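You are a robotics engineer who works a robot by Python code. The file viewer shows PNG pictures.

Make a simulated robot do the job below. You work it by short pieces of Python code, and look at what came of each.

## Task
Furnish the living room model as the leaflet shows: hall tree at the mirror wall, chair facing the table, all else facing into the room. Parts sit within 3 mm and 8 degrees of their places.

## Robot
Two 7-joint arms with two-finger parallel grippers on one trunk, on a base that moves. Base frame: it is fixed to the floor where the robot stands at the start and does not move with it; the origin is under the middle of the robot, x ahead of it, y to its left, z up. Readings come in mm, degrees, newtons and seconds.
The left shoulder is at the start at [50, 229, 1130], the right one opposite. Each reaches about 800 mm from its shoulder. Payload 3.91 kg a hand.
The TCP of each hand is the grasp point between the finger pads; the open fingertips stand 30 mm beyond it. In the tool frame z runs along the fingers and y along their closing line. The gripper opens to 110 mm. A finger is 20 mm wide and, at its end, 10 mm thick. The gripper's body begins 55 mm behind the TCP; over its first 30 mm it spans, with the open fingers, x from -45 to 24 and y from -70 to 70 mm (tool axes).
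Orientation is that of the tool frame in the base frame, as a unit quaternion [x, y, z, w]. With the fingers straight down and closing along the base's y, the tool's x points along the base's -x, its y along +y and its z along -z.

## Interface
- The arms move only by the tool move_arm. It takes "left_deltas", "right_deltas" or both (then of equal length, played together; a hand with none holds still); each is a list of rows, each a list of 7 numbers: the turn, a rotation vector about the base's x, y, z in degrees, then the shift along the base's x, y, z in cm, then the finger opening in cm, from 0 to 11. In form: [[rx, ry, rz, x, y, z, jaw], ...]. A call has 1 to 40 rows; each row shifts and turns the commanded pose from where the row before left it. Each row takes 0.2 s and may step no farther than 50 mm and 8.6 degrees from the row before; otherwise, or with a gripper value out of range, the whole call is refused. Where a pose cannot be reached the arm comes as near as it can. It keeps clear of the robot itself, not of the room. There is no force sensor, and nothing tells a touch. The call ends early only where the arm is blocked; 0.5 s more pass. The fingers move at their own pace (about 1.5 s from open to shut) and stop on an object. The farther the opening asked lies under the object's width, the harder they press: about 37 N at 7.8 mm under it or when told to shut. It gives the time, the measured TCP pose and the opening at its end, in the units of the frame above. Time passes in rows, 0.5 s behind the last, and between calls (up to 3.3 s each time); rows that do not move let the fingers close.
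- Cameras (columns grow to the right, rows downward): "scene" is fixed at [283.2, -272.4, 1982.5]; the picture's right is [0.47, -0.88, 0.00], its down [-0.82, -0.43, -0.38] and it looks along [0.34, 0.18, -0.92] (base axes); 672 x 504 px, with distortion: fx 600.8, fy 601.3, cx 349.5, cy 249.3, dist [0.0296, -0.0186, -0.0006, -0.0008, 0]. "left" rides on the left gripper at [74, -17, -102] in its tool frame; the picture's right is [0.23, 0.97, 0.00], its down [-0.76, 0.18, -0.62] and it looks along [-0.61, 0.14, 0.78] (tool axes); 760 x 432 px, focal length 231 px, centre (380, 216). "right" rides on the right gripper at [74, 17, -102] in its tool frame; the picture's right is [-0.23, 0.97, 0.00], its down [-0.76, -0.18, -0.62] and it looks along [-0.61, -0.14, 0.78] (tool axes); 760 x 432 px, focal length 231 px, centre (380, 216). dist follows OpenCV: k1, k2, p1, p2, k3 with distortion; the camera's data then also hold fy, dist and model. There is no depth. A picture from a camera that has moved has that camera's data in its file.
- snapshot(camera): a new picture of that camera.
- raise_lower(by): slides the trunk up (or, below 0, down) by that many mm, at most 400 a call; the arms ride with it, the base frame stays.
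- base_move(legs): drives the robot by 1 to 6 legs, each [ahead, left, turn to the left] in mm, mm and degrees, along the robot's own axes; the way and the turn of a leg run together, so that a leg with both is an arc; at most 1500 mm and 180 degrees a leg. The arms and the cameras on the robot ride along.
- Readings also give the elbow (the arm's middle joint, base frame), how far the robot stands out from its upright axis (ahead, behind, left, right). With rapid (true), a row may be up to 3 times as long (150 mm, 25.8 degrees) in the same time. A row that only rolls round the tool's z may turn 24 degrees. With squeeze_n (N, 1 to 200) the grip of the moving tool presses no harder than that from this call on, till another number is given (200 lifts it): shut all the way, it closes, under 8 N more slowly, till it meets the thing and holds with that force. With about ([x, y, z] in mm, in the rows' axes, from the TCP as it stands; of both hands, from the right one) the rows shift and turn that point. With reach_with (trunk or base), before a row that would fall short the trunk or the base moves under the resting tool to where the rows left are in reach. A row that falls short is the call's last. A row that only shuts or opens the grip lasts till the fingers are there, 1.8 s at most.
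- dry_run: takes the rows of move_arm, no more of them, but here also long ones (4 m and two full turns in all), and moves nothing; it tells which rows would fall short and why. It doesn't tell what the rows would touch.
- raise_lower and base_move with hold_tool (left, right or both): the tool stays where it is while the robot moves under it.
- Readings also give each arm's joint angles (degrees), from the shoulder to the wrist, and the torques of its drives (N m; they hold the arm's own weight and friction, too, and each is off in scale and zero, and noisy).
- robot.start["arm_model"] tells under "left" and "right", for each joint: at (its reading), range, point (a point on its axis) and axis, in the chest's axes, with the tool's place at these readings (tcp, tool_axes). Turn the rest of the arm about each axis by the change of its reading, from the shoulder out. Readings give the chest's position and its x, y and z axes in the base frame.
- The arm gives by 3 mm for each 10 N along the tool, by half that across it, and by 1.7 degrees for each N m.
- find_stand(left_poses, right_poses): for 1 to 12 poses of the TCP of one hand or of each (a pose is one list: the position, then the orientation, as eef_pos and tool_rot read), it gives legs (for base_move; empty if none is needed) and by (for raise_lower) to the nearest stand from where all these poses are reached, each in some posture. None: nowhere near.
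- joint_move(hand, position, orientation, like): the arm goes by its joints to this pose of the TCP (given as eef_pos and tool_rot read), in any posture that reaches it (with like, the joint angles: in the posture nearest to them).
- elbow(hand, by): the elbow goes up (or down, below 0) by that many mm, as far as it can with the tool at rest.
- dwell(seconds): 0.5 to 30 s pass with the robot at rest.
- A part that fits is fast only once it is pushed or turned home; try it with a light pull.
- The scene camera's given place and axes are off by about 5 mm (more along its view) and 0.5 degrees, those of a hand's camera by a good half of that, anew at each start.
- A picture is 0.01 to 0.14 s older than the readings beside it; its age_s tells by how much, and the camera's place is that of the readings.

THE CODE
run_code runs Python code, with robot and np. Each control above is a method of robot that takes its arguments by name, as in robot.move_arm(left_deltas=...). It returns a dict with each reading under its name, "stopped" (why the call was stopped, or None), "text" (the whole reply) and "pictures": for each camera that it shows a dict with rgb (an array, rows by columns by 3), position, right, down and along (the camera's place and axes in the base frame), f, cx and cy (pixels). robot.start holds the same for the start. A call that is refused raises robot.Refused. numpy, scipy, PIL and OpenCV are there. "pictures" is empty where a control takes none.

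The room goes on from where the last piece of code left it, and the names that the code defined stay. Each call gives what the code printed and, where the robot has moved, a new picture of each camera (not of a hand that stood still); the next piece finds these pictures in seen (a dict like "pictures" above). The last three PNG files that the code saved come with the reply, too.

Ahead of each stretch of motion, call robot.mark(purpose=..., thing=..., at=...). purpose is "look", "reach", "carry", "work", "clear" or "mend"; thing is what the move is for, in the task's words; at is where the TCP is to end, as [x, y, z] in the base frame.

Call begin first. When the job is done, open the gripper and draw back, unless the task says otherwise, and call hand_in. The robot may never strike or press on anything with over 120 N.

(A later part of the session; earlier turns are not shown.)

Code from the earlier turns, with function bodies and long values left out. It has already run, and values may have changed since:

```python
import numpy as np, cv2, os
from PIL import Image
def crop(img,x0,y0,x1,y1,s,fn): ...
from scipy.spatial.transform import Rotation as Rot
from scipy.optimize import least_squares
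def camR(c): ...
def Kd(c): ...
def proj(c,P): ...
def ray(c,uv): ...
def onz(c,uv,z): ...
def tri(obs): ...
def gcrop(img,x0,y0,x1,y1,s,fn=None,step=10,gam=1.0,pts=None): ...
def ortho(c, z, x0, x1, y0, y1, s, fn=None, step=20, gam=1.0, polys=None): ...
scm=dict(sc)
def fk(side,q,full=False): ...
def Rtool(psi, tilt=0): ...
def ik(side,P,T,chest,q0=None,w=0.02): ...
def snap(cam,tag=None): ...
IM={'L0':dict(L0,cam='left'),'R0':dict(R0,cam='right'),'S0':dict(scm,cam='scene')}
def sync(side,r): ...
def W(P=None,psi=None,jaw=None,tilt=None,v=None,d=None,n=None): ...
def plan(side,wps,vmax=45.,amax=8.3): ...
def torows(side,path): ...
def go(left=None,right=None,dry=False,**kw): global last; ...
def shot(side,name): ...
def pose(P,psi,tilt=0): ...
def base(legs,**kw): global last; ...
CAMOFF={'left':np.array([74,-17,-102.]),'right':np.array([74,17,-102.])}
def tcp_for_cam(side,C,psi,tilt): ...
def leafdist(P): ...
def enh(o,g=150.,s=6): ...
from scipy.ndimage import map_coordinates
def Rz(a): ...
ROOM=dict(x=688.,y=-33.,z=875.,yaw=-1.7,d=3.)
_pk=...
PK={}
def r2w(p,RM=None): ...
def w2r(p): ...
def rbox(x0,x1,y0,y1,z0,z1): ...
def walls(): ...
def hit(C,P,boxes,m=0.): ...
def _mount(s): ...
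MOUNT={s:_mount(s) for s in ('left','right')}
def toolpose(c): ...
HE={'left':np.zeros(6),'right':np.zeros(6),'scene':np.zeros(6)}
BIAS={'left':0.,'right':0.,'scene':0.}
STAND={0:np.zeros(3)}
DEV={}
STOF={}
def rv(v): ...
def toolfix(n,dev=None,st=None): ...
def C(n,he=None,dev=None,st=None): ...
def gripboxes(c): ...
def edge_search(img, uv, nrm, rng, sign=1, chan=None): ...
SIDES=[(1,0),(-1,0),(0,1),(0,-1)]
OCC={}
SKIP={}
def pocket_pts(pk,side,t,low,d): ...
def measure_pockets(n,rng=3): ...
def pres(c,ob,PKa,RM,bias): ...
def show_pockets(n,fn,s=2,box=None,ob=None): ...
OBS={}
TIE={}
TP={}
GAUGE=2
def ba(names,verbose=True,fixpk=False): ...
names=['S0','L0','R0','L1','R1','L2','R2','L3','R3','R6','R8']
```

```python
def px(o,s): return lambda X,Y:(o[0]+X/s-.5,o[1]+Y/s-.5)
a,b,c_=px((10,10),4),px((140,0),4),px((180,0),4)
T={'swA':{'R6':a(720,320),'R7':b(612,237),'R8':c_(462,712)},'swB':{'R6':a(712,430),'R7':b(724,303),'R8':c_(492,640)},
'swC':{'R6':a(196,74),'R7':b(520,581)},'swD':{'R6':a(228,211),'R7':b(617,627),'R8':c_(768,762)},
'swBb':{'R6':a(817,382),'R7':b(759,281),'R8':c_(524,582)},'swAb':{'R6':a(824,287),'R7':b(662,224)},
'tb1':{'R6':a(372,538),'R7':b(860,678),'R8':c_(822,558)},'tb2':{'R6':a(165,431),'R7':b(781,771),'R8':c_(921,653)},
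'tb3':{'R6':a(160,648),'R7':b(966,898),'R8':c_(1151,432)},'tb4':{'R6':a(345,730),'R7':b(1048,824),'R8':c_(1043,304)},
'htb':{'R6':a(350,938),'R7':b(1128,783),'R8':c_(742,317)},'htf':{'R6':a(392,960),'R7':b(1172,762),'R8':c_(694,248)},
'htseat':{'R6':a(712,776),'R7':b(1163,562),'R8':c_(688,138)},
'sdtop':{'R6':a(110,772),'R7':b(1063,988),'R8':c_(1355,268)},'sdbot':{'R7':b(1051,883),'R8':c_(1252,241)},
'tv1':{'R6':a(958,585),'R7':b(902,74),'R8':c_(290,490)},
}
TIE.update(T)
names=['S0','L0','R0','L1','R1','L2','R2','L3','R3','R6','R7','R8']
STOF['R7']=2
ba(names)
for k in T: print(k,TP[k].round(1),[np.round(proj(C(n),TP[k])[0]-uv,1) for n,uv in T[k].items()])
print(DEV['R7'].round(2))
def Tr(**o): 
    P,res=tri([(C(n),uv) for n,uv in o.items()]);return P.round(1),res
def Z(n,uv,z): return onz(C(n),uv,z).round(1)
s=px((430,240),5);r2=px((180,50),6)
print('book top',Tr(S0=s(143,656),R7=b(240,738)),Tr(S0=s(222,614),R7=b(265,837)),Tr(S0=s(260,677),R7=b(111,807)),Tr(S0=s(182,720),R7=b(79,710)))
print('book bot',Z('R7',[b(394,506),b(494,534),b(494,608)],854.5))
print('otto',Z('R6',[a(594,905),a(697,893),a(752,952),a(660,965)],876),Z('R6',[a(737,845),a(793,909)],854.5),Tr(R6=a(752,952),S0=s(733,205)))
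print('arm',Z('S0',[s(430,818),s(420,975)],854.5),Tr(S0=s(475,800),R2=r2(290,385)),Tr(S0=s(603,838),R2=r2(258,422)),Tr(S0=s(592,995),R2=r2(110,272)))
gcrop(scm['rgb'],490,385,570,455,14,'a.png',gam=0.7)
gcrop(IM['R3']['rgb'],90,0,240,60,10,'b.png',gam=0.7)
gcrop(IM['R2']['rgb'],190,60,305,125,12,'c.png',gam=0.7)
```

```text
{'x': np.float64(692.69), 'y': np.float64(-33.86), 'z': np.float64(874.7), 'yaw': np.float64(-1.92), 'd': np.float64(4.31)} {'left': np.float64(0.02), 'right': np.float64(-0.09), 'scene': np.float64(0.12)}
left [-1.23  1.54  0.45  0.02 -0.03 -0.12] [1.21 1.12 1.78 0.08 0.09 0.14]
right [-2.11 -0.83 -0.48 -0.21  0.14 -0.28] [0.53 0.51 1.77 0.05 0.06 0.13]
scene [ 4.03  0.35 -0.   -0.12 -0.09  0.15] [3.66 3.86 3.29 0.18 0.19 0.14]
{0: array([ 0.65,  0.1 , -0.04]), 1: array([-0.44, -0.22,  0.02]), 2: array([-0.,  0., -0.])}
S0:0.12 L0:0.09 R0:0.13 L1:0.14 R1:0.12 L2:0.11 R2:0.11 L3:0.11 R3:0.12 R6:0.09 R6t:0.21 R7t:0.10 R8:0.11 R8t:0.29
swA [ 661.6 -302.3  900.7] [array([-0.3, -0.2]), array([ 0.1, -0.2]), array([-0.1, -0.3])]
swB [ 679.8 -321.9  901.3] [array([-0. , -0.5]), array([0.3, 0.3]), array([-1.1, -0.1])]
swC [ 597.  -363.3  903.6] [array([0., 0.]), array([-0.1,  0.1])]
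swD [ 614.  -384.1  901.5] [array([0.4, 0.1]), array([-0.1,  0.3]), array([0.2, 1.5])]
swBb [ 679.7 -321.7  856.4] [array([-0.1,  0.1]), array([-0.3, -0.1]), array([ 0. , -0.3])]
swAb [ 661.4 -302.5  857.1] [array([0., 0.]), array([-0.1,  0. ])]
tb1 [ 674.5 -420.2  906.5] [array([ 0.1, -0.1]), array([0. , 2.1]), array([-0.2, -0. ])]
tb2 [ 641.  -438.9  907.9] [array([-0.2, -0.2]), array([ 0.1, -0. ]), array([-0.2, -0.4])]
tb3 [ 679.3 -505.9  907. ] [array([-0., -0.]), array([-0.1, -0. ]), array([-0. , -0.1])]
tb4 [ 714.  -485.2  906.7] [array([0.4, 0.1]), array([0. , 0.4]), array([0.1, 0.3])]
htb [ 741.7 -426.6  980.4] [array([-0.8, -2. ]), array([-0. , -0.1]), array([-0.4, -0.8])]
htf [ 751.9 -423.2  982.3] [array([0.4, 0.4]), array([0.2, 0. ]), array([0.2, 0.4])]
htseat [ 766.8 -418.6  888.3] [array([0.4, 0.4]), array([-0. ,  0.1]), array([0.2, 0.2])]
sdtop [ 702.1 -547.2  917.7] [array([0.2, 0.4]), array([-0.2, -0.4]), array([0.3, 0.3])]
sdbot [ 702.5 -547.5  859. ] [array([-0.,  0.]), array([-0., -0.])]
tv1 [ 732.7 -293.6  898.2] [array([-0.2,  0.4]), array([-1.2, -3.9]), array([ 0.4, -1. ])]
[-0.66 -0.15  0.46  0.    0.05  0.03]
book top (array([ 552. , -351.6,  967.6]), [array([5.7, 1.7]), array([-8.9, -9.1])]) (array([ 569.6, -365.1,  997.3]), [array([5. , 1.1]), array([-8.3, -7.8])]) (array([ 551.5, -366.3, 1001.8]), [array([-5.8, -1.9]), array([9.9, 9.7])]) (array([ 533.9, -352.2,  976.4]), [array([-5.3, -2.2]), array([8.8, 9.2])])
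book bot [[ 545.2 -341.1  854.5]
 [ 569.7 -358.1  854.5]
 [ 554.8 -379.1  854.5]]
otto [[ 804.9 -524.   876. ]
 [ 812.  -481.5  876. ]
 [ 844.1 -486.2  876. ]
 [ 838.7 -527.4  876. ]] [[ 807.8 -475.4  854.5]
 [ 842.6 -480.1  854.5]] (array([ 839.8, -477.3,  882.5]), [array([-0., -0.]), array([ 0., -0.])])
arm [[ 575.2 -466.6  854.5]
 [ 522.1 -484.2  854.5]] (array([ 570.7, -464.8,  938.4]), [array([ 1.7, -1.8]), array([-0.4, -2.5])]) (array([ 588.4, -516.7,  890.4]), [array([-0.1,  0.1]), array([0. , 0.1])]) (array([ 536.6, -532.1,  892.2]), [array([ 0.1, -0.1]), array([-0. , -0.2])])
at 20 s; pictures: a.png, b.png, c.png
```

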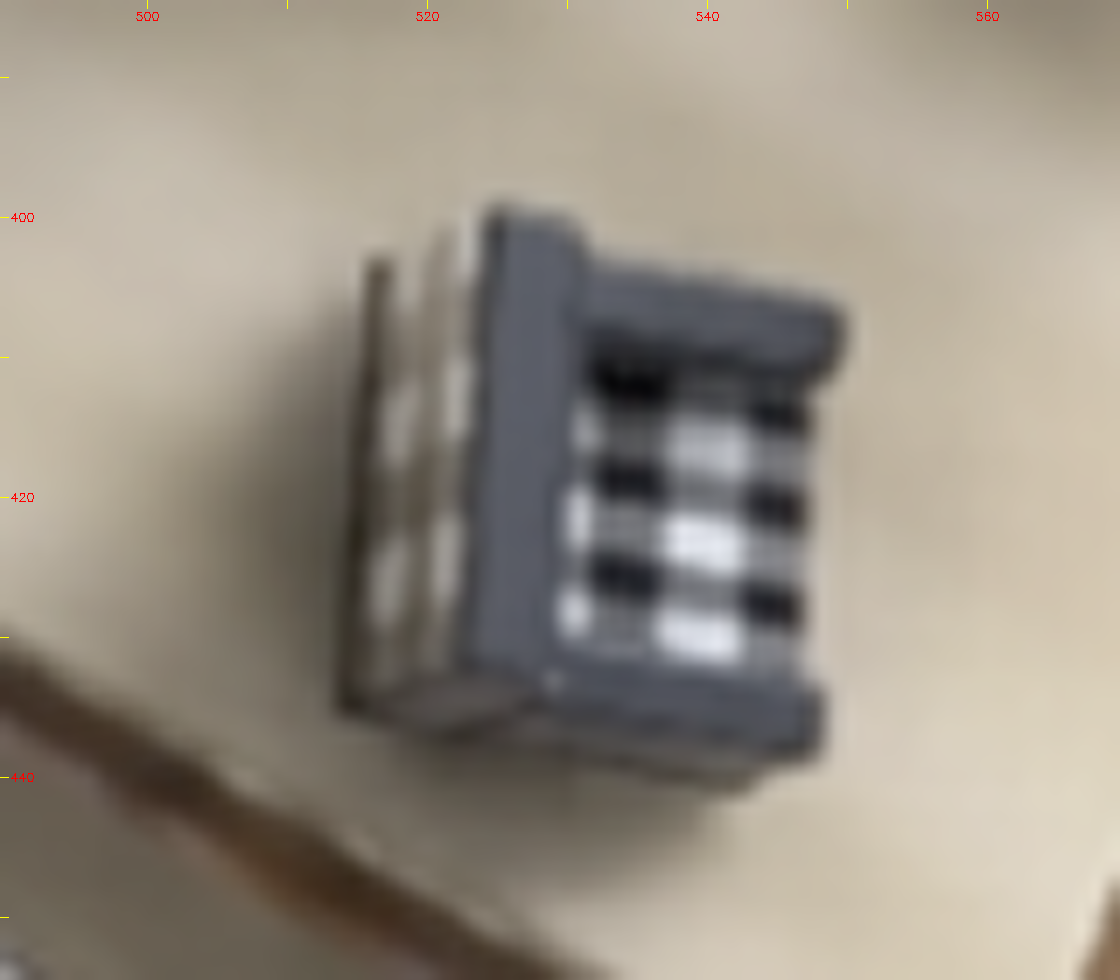

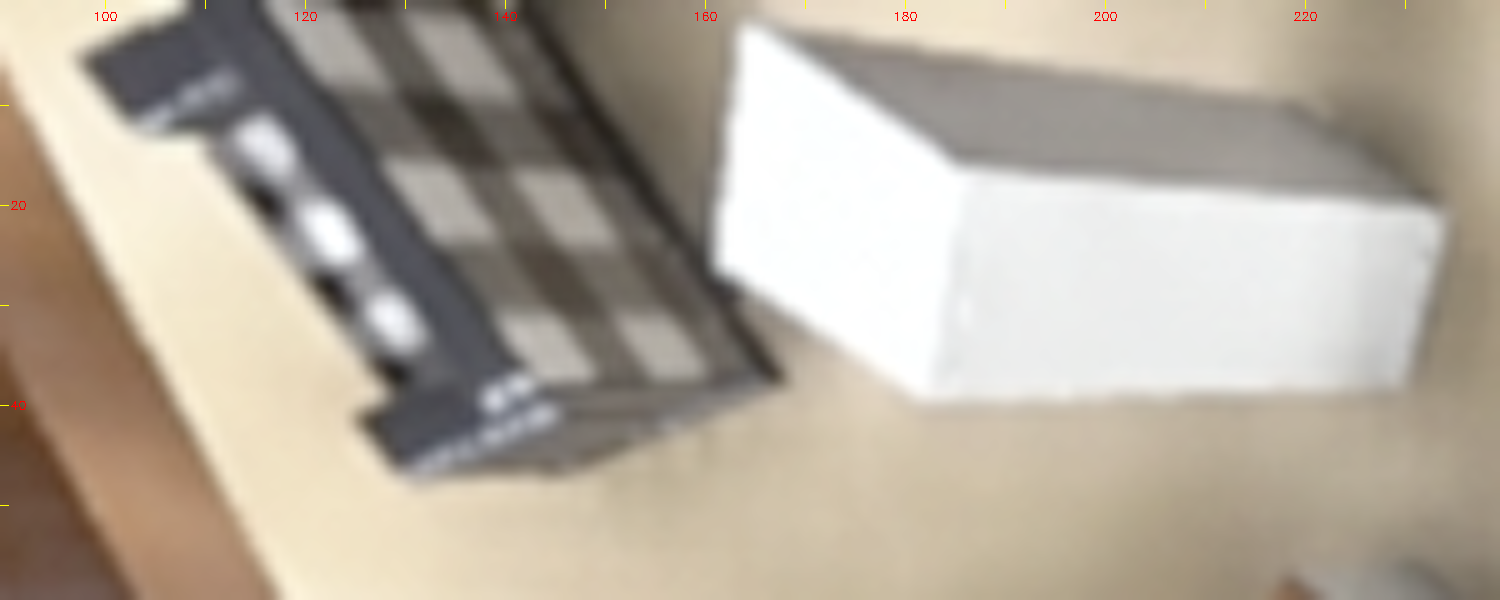

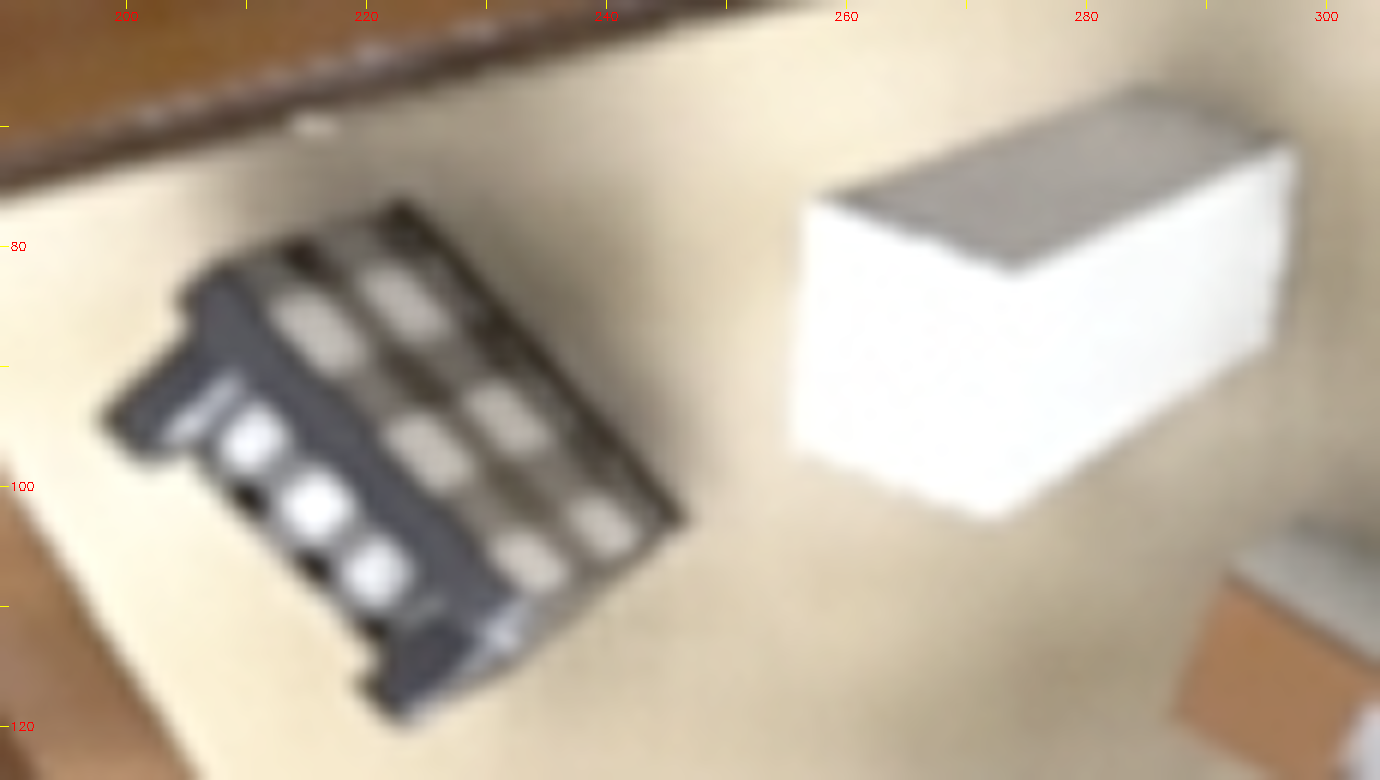

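```python
ZT=856.5
def B(x0,x1,y0,y1,z0,z1): return np.array([x0,x1,y0,y1,z0,z1],float)
def s_box(p): return [B(-p['D']/2,p['D']/2,-p['W']/2,p['W']/2,0,p['H'])]
def s_top(p): return [B(-p['D']/2,p['D']/2,-p['W']/2,p['W']/2,0,p['H']),B(-p['rd']/2,p['rd']/2,-p['rw']/2,p['rw']/2,p['H'],p['H']+.01)]
def s_seat(p):
    D,Wd=p['D']/2,p['W']/2
    return [B(-D,-D+p['tb'],-Wd,Wd,0,p['H']),B(-D+p['tb'],D,Wd-p['ta'],Wd,0,p['ha']),B(-D+p['tb'],D,-Wd,-Wd+p['ta'],0,p['ha']),B(-D+p['tb'],D,-Wd+p['ta'],Wd-p['ta'],0,p['hs'])]
def s_L(p):
    D,Wd=p['D']/2,p['W']/2
    return [B(-D,-D+p['tb'],-Wd,Wd,0,p['H']),B(-D+p['tb'],D,-Wd,Wd,0,p['hs'])]
def s_table(p):
    D,Wd=p['D']/2,p['W']/2
    return [B(-D,D,-Wd,Wd,0,p['hb']),B(-p['D2']/2,p['D2']/2,-p['W2']/2,p['W2']/2,p['H']-p['tt'],p['H'])]
def s_tv(p): return [B(-p['D']/2,p['D']/2,-p['W']/2,p['W']/2,0,p['hb']),B(p['o']-p['t']/2,p['o']+p['t']/2,-p['W2']/2,p['W2']/2,p['h0'],p['H'])]
PT={}
def part(name,shape,x,y,yaw,**par): PT[name]=dict(shape=shape,p=dict(x=x,y=y,z=ZT,yaw=yaw,rx=0.,ry=0.,**{k:float(v) for k,v in par.items()}))
def ppose(p): return np.array([p['x'],p['y'],p['z']]),Rz(p['yaw'])@rv([p['rx'],p['ry'],0])
def wboxes(name,p=None):
    p=p or PT[name]['p'];o,R=ppose(p)
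    return [(o+R@((b[0::2]+b[1::2])/2),R,(b[1::2]-b[0::2])/2) for b in PT[name]['shape'](p)]
EDG=[(ax,s1,s2) for ax in range(3) for s1 in (-1,1) for s2 in (-1,1)]
def eloc(ax,s1,s2,t):
    t=np.atleast_1d(t);u=np.zeros((len(t),3));o=[i for i in range(3) if i!=ax]
    u[:,ax]=t;u[:,o[0]]=s1;u[:,o[1]]=s2;return u
def inside(P,boxes):
    h=np.zeros(len(P),bool)
    for c,R,hf in boxes: h|=(np.abs((P-c)@R)<hf).all(1)
    return h
def vis_edges(name,c,occ=(),step=3.,p=None,grip=True):
    bx=wboxes(name,p);out=[];gb=gripboxes(c) if grip else []
    for bi,(ce,R,hf) in enumerate(bx):
        for (ax,s1,s2) in EDG:
            L=2*hf[ax]
            if L<4: continue
            m=max(2,int(L/step));t=np.linspace(-1+3/L,1-3/L,m);u=eloc(ax,s1,s2,t);P=ce+(u*hf)@R.T
            if ((P-c['position'])@c['along']).min()<15: continue
            # drop seams: neighbours of the same part flush with this edge
            o=[i for i in range(3) if i!=ax];e1=R[:,o[0]]*s1*.3;e2=R[:,o[1]]*s2*.3
            oth=[b for j,b in enumerate(bx) if j!=bi]
            i1=inside(P+e1-e2,oth);i2=inside(P-e1+e2,oth);i3=inside(P+e1+e2,oth)
            ok=~((i1|i2)&~i3)&~(i1&i2)
            if hf[2]<.1 and ax!=2 and s2<0: continue
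            ok&=~hit(c['position'],P,bx,-0.15)&~hit(c['position'],P,list(occ),0.7)&~hit(c['position'],P,gb,0.)
            uv=proj(c,P);H,Wd=c['rgb'].shape[:2]
            ok&=(uv[:,0]>3)&(uv[:,0]<Wd-4)&(uv[:,1]>3)&(uv[:,1]<H-4)
            if not ok.any(): continue
            tn=proj(c,P+R[:,ax]*.5)-uv;ln=np.linalg.norm(tn,axis=1);tn/=ln[:,None];nr=np.stack([-tn[:,1],tn[:,0]],1)
            for k in np.where(ok)[0]: out.append((bi,*u[k],*uv[k],*nr[k],ln[k]*2))
    return np.array(out).reshape(-1,9)
def others(name,n=None):
    src=IM[n].get('state',None) if n else None
    o=[]
    for k in PT:
        if k==name: continue
        p=PT[k]['p'] if not src or k not in src else dict(PT[k]['p'],**src[k])
        o+=wboxes(k,p)
    o+=walls()+[rbox(-150,149,-185,184,-18,-0.8)]
    return o
def fitpart(name,pics,free,rngs=(4,2.5,1.5,1.2),sig=None,minst=4,verbose=True,cams=None):
    p=PT[name]['p'];cs=cams or {n:C(n) for n in pics};mu=np.array([p[k] for k in free]);sg=np.array([(sig or {}).get(k,5.) for k in free])
    for rng in rngs:
        obs=[]
        for n,c in cs.items():
            e=vis_edges(name,c,others(name,n)+OCC.get(n,[]))
            if not len(e): continue
            off,st=edge_search(c['rgb'].astype(np.float32),e[:,4:6],e[:,6:8],rng)
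            ok=st>minst;e=e[ok];e[:,4:6]+=e[:,6:8]*off[ok,None]
            w=np.minimum(1,st[ok]/15)*np.minimum(1,e[:,8]*1.5)**.5
            if len(e): obs.append((c,e,w))
        def f(x):
            q=dict(p,**dict(zip(free,x)));bx=wboxes(name,q);ce=np.array([b[0] for b in bx]);hf=np.array([b[2] for b in bx]);R=bx[0][1];r=[]
            for c,e,w in obs:
                i=e[:,0].astype(int);P=ce[i]+(e[:,1:4]*hf[i])@R.T
                r.append(((proj(c,P)-e[:,4:6])*e[:,6:8]).sum(1)*w/.5)
            return np.concatenate(r+[(x-mu)/sg])
        r=least_squares(f,[p[k] for k in free],loss='cauchy',f_scale=max(.6,rng/2.5))
        p.update(zip(free,map(float,r.x)))
    sd=np.sqrt(np.diag(np.linalg.pinv(r.jac.T@r.jac)))
    if verbose: print(name,' '.join('%s=%.1f(%.2f)'%(k,p[k],s) for k,s in zip(free,sd)),'n',len(r.fun),'med %.2f'%(np.median(np.abs(r.fun))*.5))
    return obs
def tile(name,n,size=400,gam=0.8,c=None,extra=None,pad=10,draw=True,p=None):
    c=c or C(n);bx=wboxes(name,p)
    P=np.array([ce+(np.array([a,b,d])*hf)@R.T for ce,R,hf in bx for a in(-1,1) for b in(-1,1) for d in(-1,1)])
    if ((P-c['position'])@c['along']).min()<5: return np.zeros((size,size,3),np.uint8)
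    uv=proj(c,P);m=(uv.min(0)+uv.max(0))/2;h=(uv.max(0)-uv.min(0)).max()/2+pad;s=size/(2*h)
    M=np.array([[s,0,size/2-s*m[0]],[0,s,size/2-s*m[1]]])
    im=cv2.warpAffine(c['rgb'],M,(size,size),flags=cv2.INTER_CUBIC);im=(255*(im/255.)**gam).astype(np.uint8)
    if draw:
        e=vis_edges(name,c,[],step=1.5,p=p,grip=False)
        for q in e[:,4:6]: cv2.circle(im,tuple(np.round((M[:,:2]@q+M[:,2])*16).astype(int).tolist()),12,(255,0,0),-1,cv2.LINE_AA,4)
    for poly in (extra or []):
        q=proj(c,poly)@M[:,:2].T+M[:,2];cv2.polylines(im,[np.round(q*16).astype(np.int32)],True,(0,255,0),1,cv2.LINE_AA,4)
    cv2.putText(im,name+' '+str(n),(4,14),0,0.5,(0,0,255),1);return im
def sheet(tiles,fn,cols=4):
    while len(tiles)%cols: tiles.append(np.zeros_like(tiles[0]))
    Image.fromarray(np.vstack([np.hstack(tiles[i:i+cols]) for i in range(0,len(tiles),cols)])).save(fn)
part('sideW',s_top,638,-343,-47,D=27,W=90,H=45,rd=16,rw=33)
part('bookR',s_box,550,-360,-124.6,D=24.5,W=30,H=128)
part('otto',s_box,823,-499,-8,D=35,W=43,H=24)
part('arm',s_seat,556,-500,-72,D=51,W=57,H=52,tb=11,ta=10,ha=35,hs=25)
part('table',s_table,677.3,-462.7,29.5,D=40,W=77,hb=3,D2=39,W2=77,tt=4,H=50.5)
part('hall',s_L,764,-450,17,D=28,W=64,H=125,tb=11,hs=32)
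part('sideD',s_top,751,-563,-90,D=32,W=99,H=61,rd=16,rw=36)
part('tv',s_tv,748,-273,-48,D=14,W=34,hb=4,o=0,t=5,W2=58,h0=6,H=42)
pics=['S0','R2','R3','R6','R7','R8','L2']
for k in list(PT):
    fr=[a for a in PT[k]['p'] if a not in('z','rx','ry')]
    fitpart(k,pics,['x','y','yaw'],rngs=(5,4),verbose=False);fitpart(k,pics,fr,rngs=(3,2,1.5,1.2))
sheet([tile(k,n) for k in ('sideW','bookR','otto','arm') for n in (('S0','R6','R7','R8') if k in('sideW','otto') else ('S0','R2','R3','R7'))],'a.png')
sheet([tile(k,n) for k in ('table','hall','sideD','tv') for n in ('S0','R6','R7','R8')],'b.png')
```

```text
sideW x=637.7(0.08) y=-342.7(0.08) yaw=-46.8(0.11) D=27.8(0.11) W=89.9(0.21) H=43.9(0.16) rd=16.0(5.00) rw=33.0(5.00) n 814 med 0.17
bookR x=551.5(0.08) y=-359.4(0.08) yaw=-122.9(0.27) D=25.1(0.19) W=29.8(0.13) H=129.4(0.26) n 723 med 0.13
otto x=820.5(0.31) y=-495.2(0.27) yaw=-9.4(0.72) D=34.5(0.58) W=42.9(0.39) H=27.4(0.32) n 241 med 0.18
arm x=555.1(0.11) y=-500.1(0.20) yaw=-72.3(0.27) D=51.3(0.40) W=56.5(0.25) H=55.6(0.50) tb=12.7(0.31) ta=9.6(0.27) ha=34.9(0.58) hs=24.1(0.64) n 506 med 0.20
table x=676.8(0.07) y=-462.7(0.09) yaw=30.4(0.10) D=39.3(0.20) W=78.8(0.34) hb=0.8(0.26) D2=40.3(0.14) W2=77.8(0.19) tt=6.6(0.25) H=50.0(0.17) n 1102 med 0.19
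hall x=764.0(0.10) y=-452.4(0.16) yaw=17.9(0.14) D=27.7(0.12) W=63.7(0.35) H=123.4(0.35) tb=11.5(0.11) hs=30.2(0.44) n 815 med 0.16
sideD x=752.1(0.12) y=-561.2(0.14) yaw=-87.1(0.16) D=31.9(0.24) W=98.9(0.24) H=60.5(0.14) rd=16.0(5.00) rw=36.0(5.00) n 677 med 0.22
tv x=750.6(0.11) y=-272.9(0.11) yaw=-45.9(0.28) D=12.5(0.31) W=33.0(0.37) hb=0.4(0.40) o=0.3(0.18) t=0.2(0.24) W2=58.0(0.19) h0=2.7(0.41) H=45.3(0.30) n 797 med 0.19
at 20 s; pictures: a.png, b.png
```

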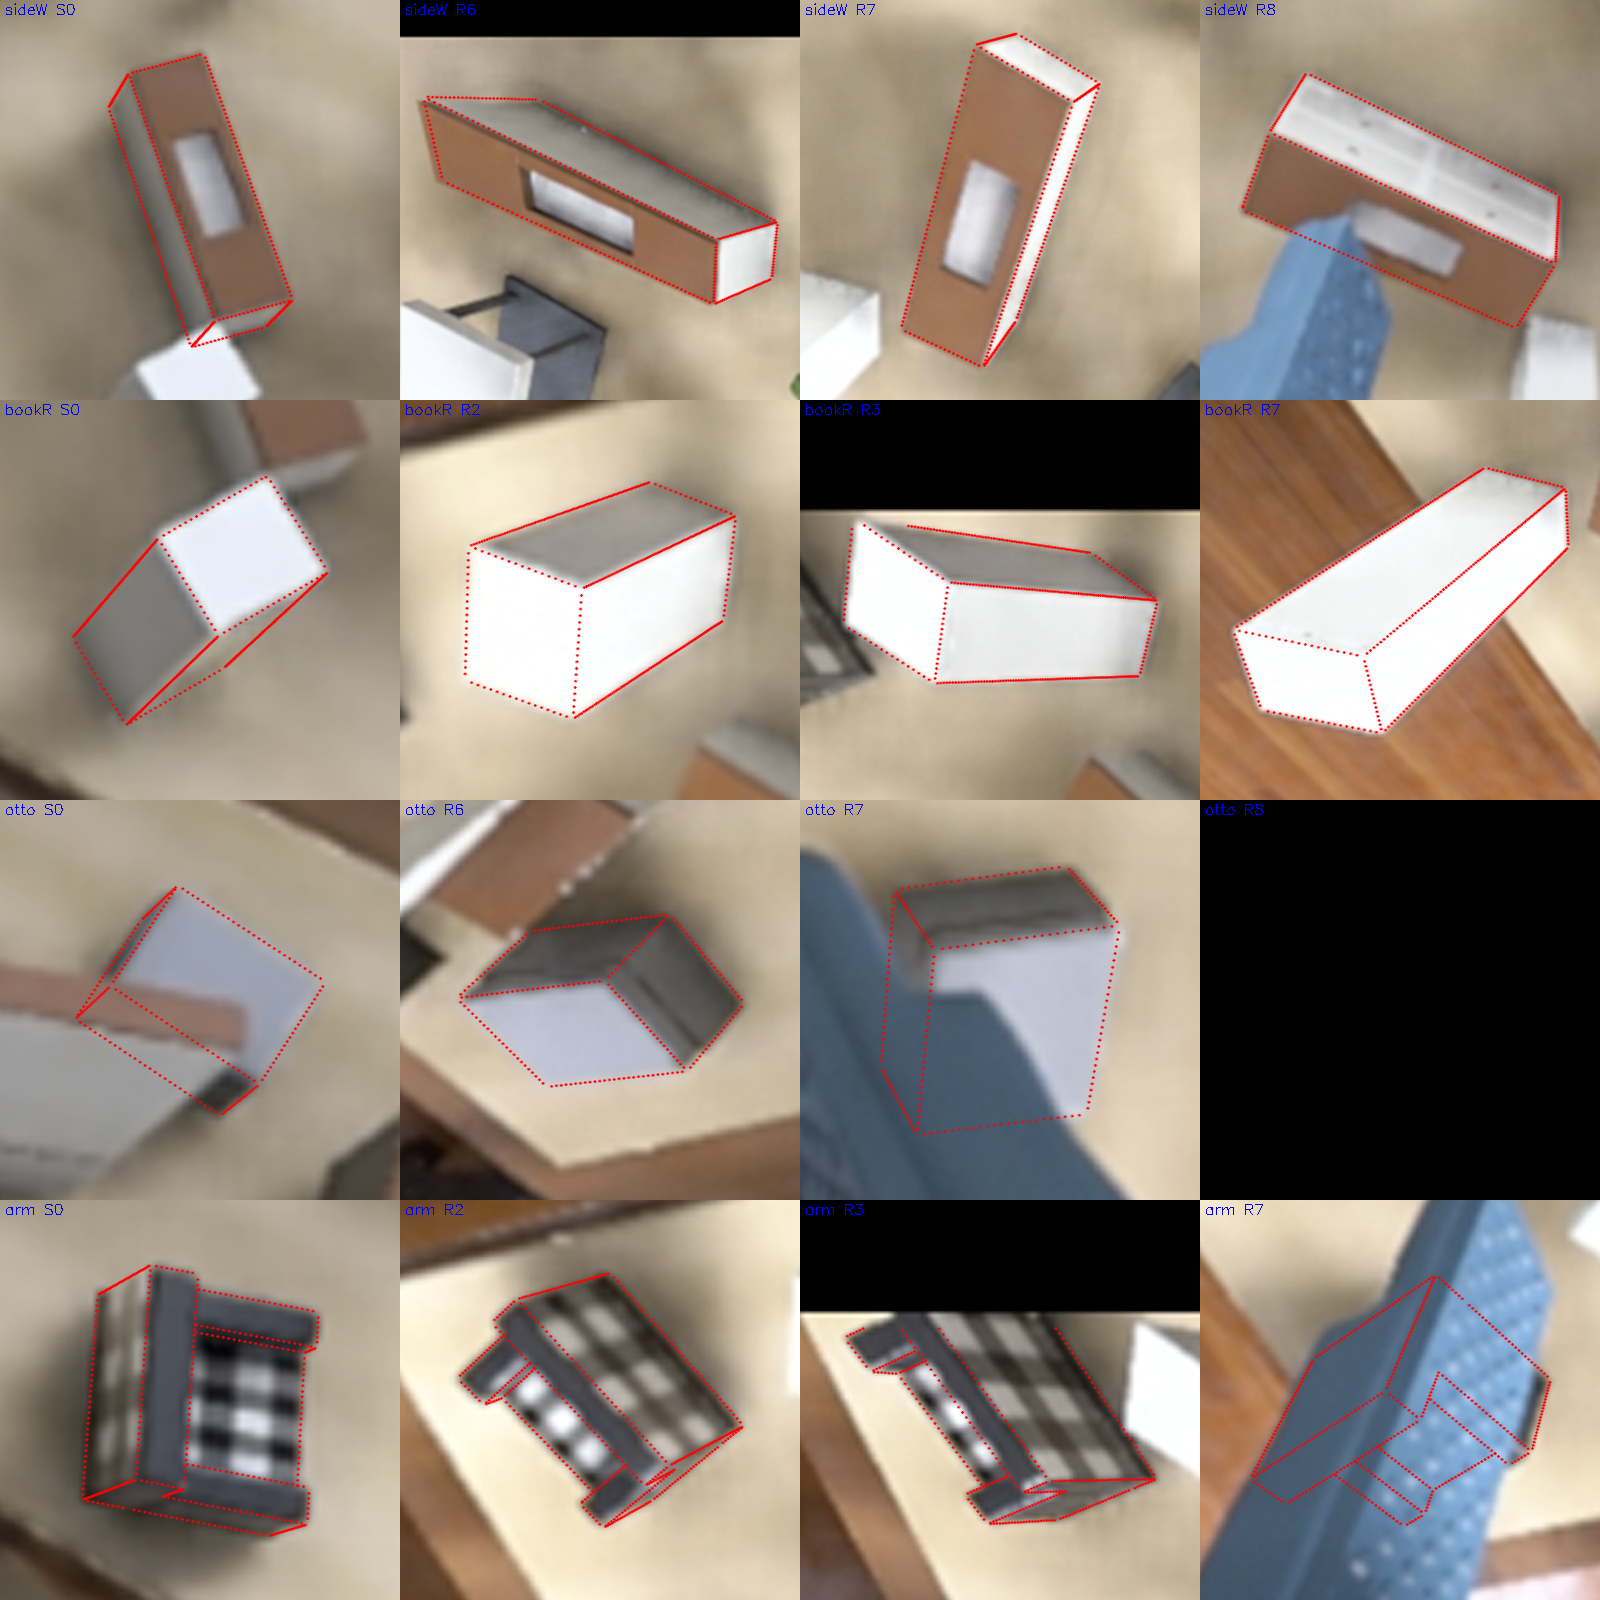

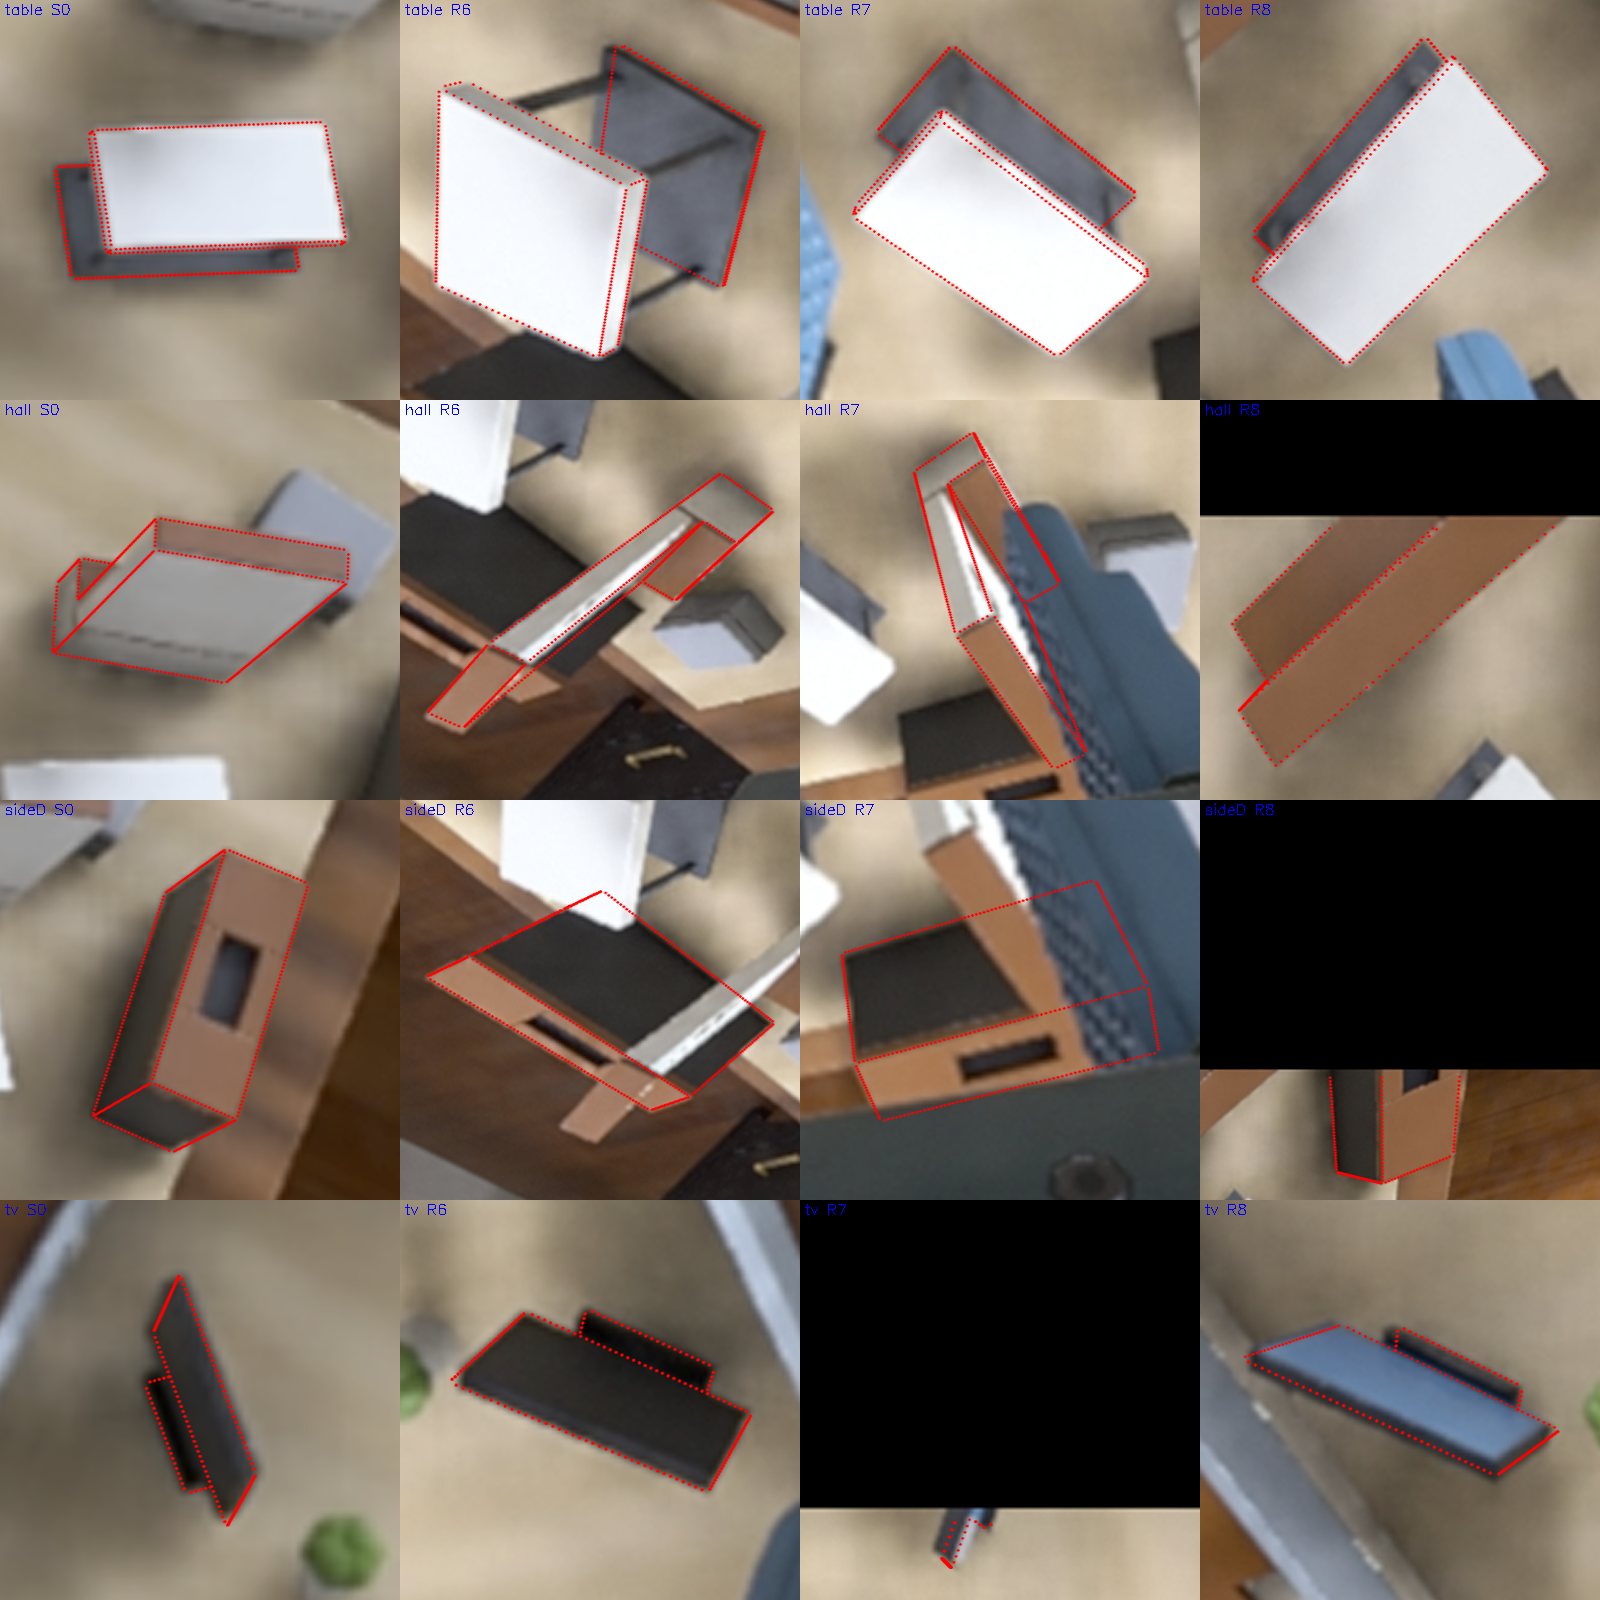

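```python
def s_wall(p):
    return [B(p['x0'],p['x1'],p['y1']-p['t'],p['y1'],0,p['h']),B(p['x0'],p['x1'],p['y0'],p['y0']+p['t'],0,p['h']),B(p['x1']-p['t'],p['x1'],p['y0']+p['t'],p['y1']-p['t'],0,p['h']),B(p['m0'],p['m1'],p['y1']-p['t'],p['y1'],p['h'],p['H'])]
PT['wall']=dict(shape=s_wall,p=dict(x=ROOM['x'],y=ROOM['y'],z=ROOM['z'],yaw=ROOM['yaw'],rx=0.,ry=0.,x0=-150.,x1=147.,y0=-186.,y1=183.,t=6.,h=26.,m0=-22.,m1=80.,H=105.))
s=px((210,135),5);c3=px((560,0),6)
print(Tr(S0=s(200,258),R2=c3(238,574)),Tr(S0=s(348,62),R2=c3(98,935)))
print(w2r(Tr(S0=s(200,258),R2=c3(238,574))[0]),w2r(Tr(S0=s(348,62),R2=c3(98,935))[0]))
print(w2r(Tr(S0=s(1236,446),R8=(110.5,27.5),R6=(345,210))[0]),w2r(Tr(S0=s(453,52),R6=(676,132))[0]))
def fing(n,fn,box,s=6):
    c=C(n);w=c.get('open',110)/2;im=gcrop(c['rgb'],*box,s,gam=.7)
    for sg in(1,-1):
        for poly in ([(-10,sg*w,30),(10,sg*w,30),(10,sg*w,-30),(-10,sg*w,-30)],[(10,sg*w,30),(10,sg*(w+10),30),(10,sg*(w+10),0),(10,sg*w,0)]):
            q=proj(c,c['P']+np.array(poly)@c['R'].T)
            cv2.polylines(im,[np.round((q-box[:2]+.5)*s*16-8).astype(np.int32)],True,(0,255,0),1,cv2.LINE_AA,4)
    Image.fromarray(im).save(fn)
STOF['R4']=2
fing('R4','a.png',(300,140,450,280),7);fing('R3','b.png',(200,130,600,300),4);fing('L3','c.png',(170,130,570,300),4)
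```

```text
(array([676.3, 146.3, 984. ]), [array([-0.2,  0.4]), array([-0. ,  0.5])]) (array([779.8, 143.7, 978.1]), [array([-0.,  0.]), array([-0. ,  0.1])])
[-22.43068854 179.5065393  109.30155676] [ 81.09826721 180.3813656  103.40155676]
[ 148.92344878 -185.7487134    19.20155676] [146.63855926 180.28077896  21.20155676]
at 20 s; pictures: a.png, b.png, c.png
```

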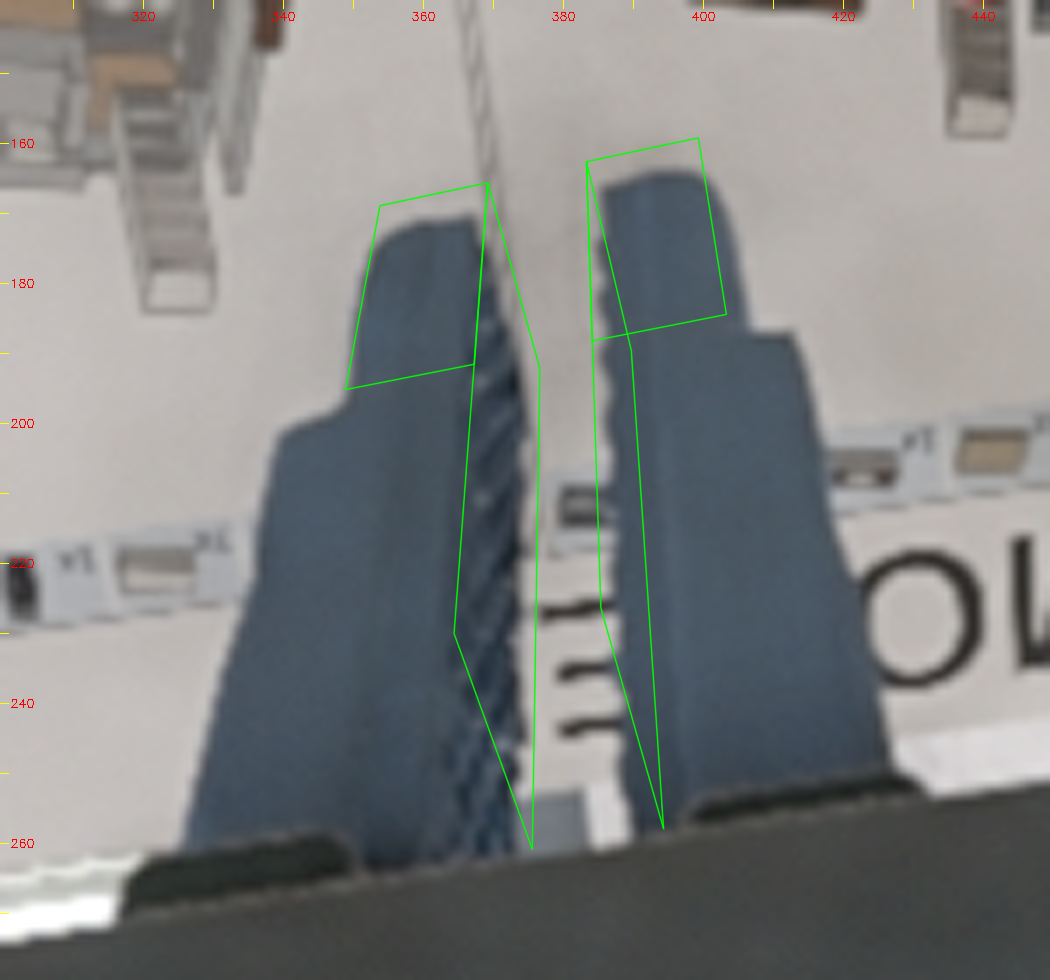

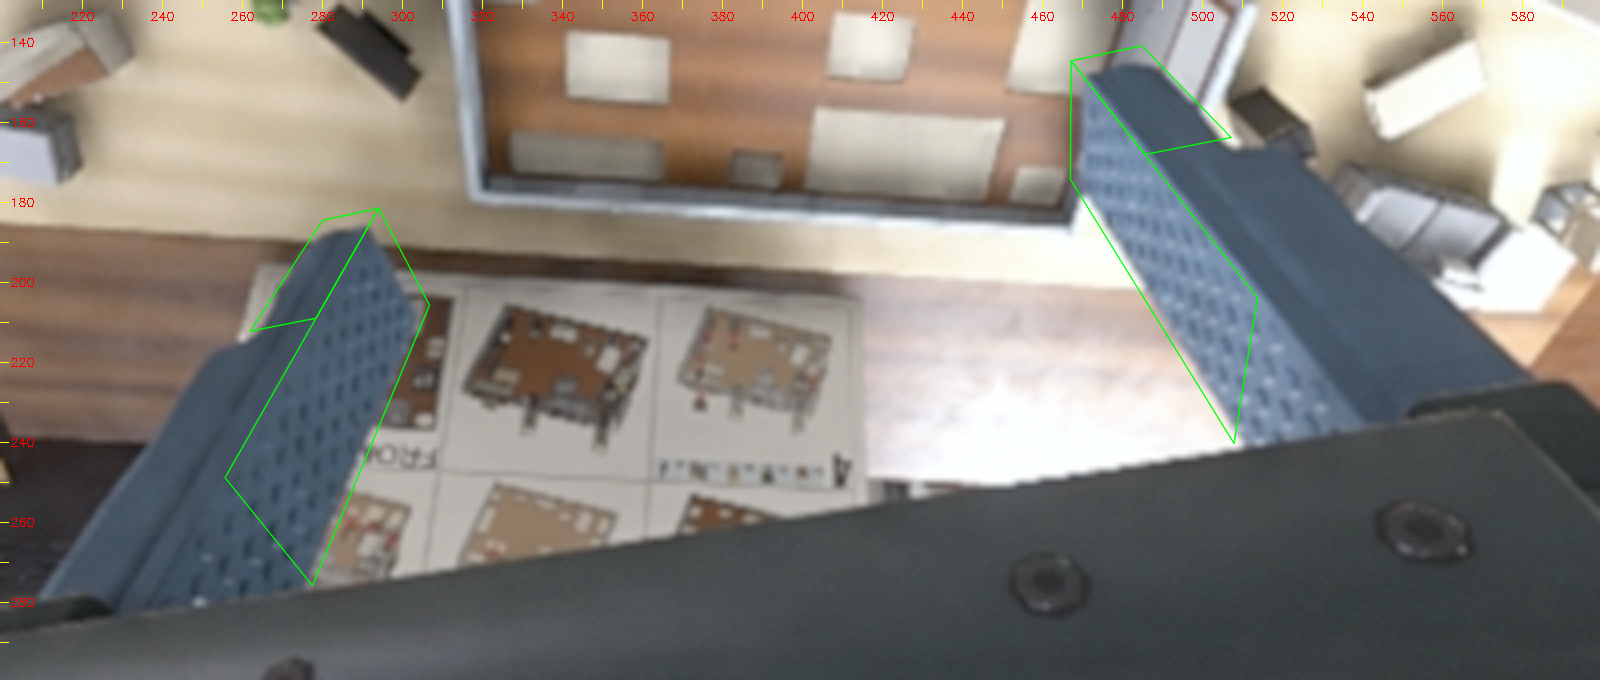

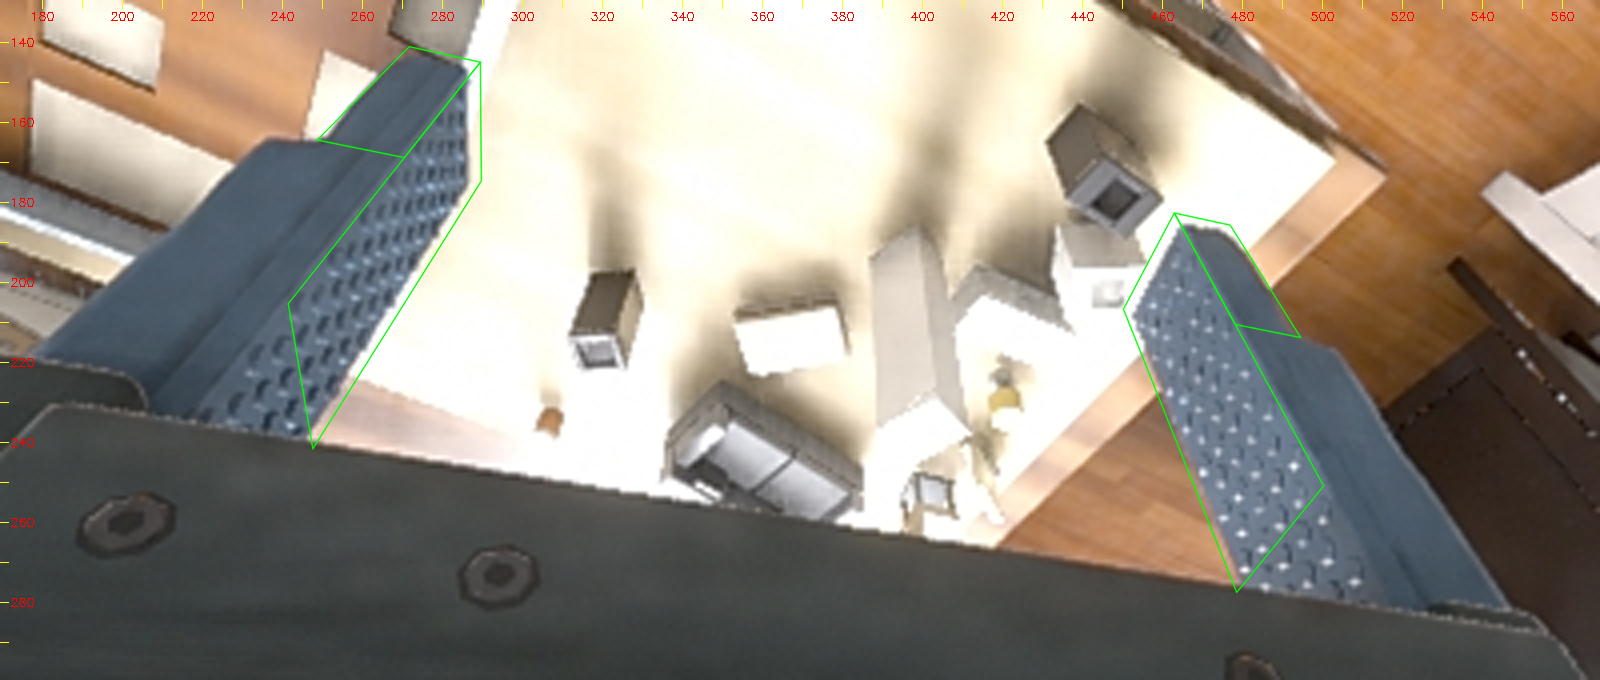

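```python
PT['wall']['p'].update(h=20,x1=148,y0=-185.5,y1=181,m0=-22,m1=81,H=104,t=5)
_w=walls
walls=lambda: []
fitpart('wall',['S0','R2','R3','R6','R8','L2','L3'],['x0','x1','y0','y1','t','h','m0','m1','H'],rngs=(3,2,1.5))
WP=PT.pop('wall')
def walls():
    p=WP['p'];return [rbox(*b) for b in s_wall(p)]
ortho(C('S0'),ZT,540,920,180,520,4,'a.png',gam=1.4)
gcrop(IM['L3']['rgb'],295,145,465,270,9,'b.png',gam=2.0)
gcrop(IM['R3']['rgb'],500,50,690,215,8,'c.png',gam=1.8)
```

```text
wall x0=-148.6(0.20) x1=142.2(0.04) y0=-181.3(0.04) y1=177.8(0.04) t=0.0(0.04) h=21.0(0.04) m0=-25.1(0.13) m1=80.6(0.12) H=105.5(0.22) n 5628 med 0.13
at 20 s; pictures: a.png, b.png, c.png
```

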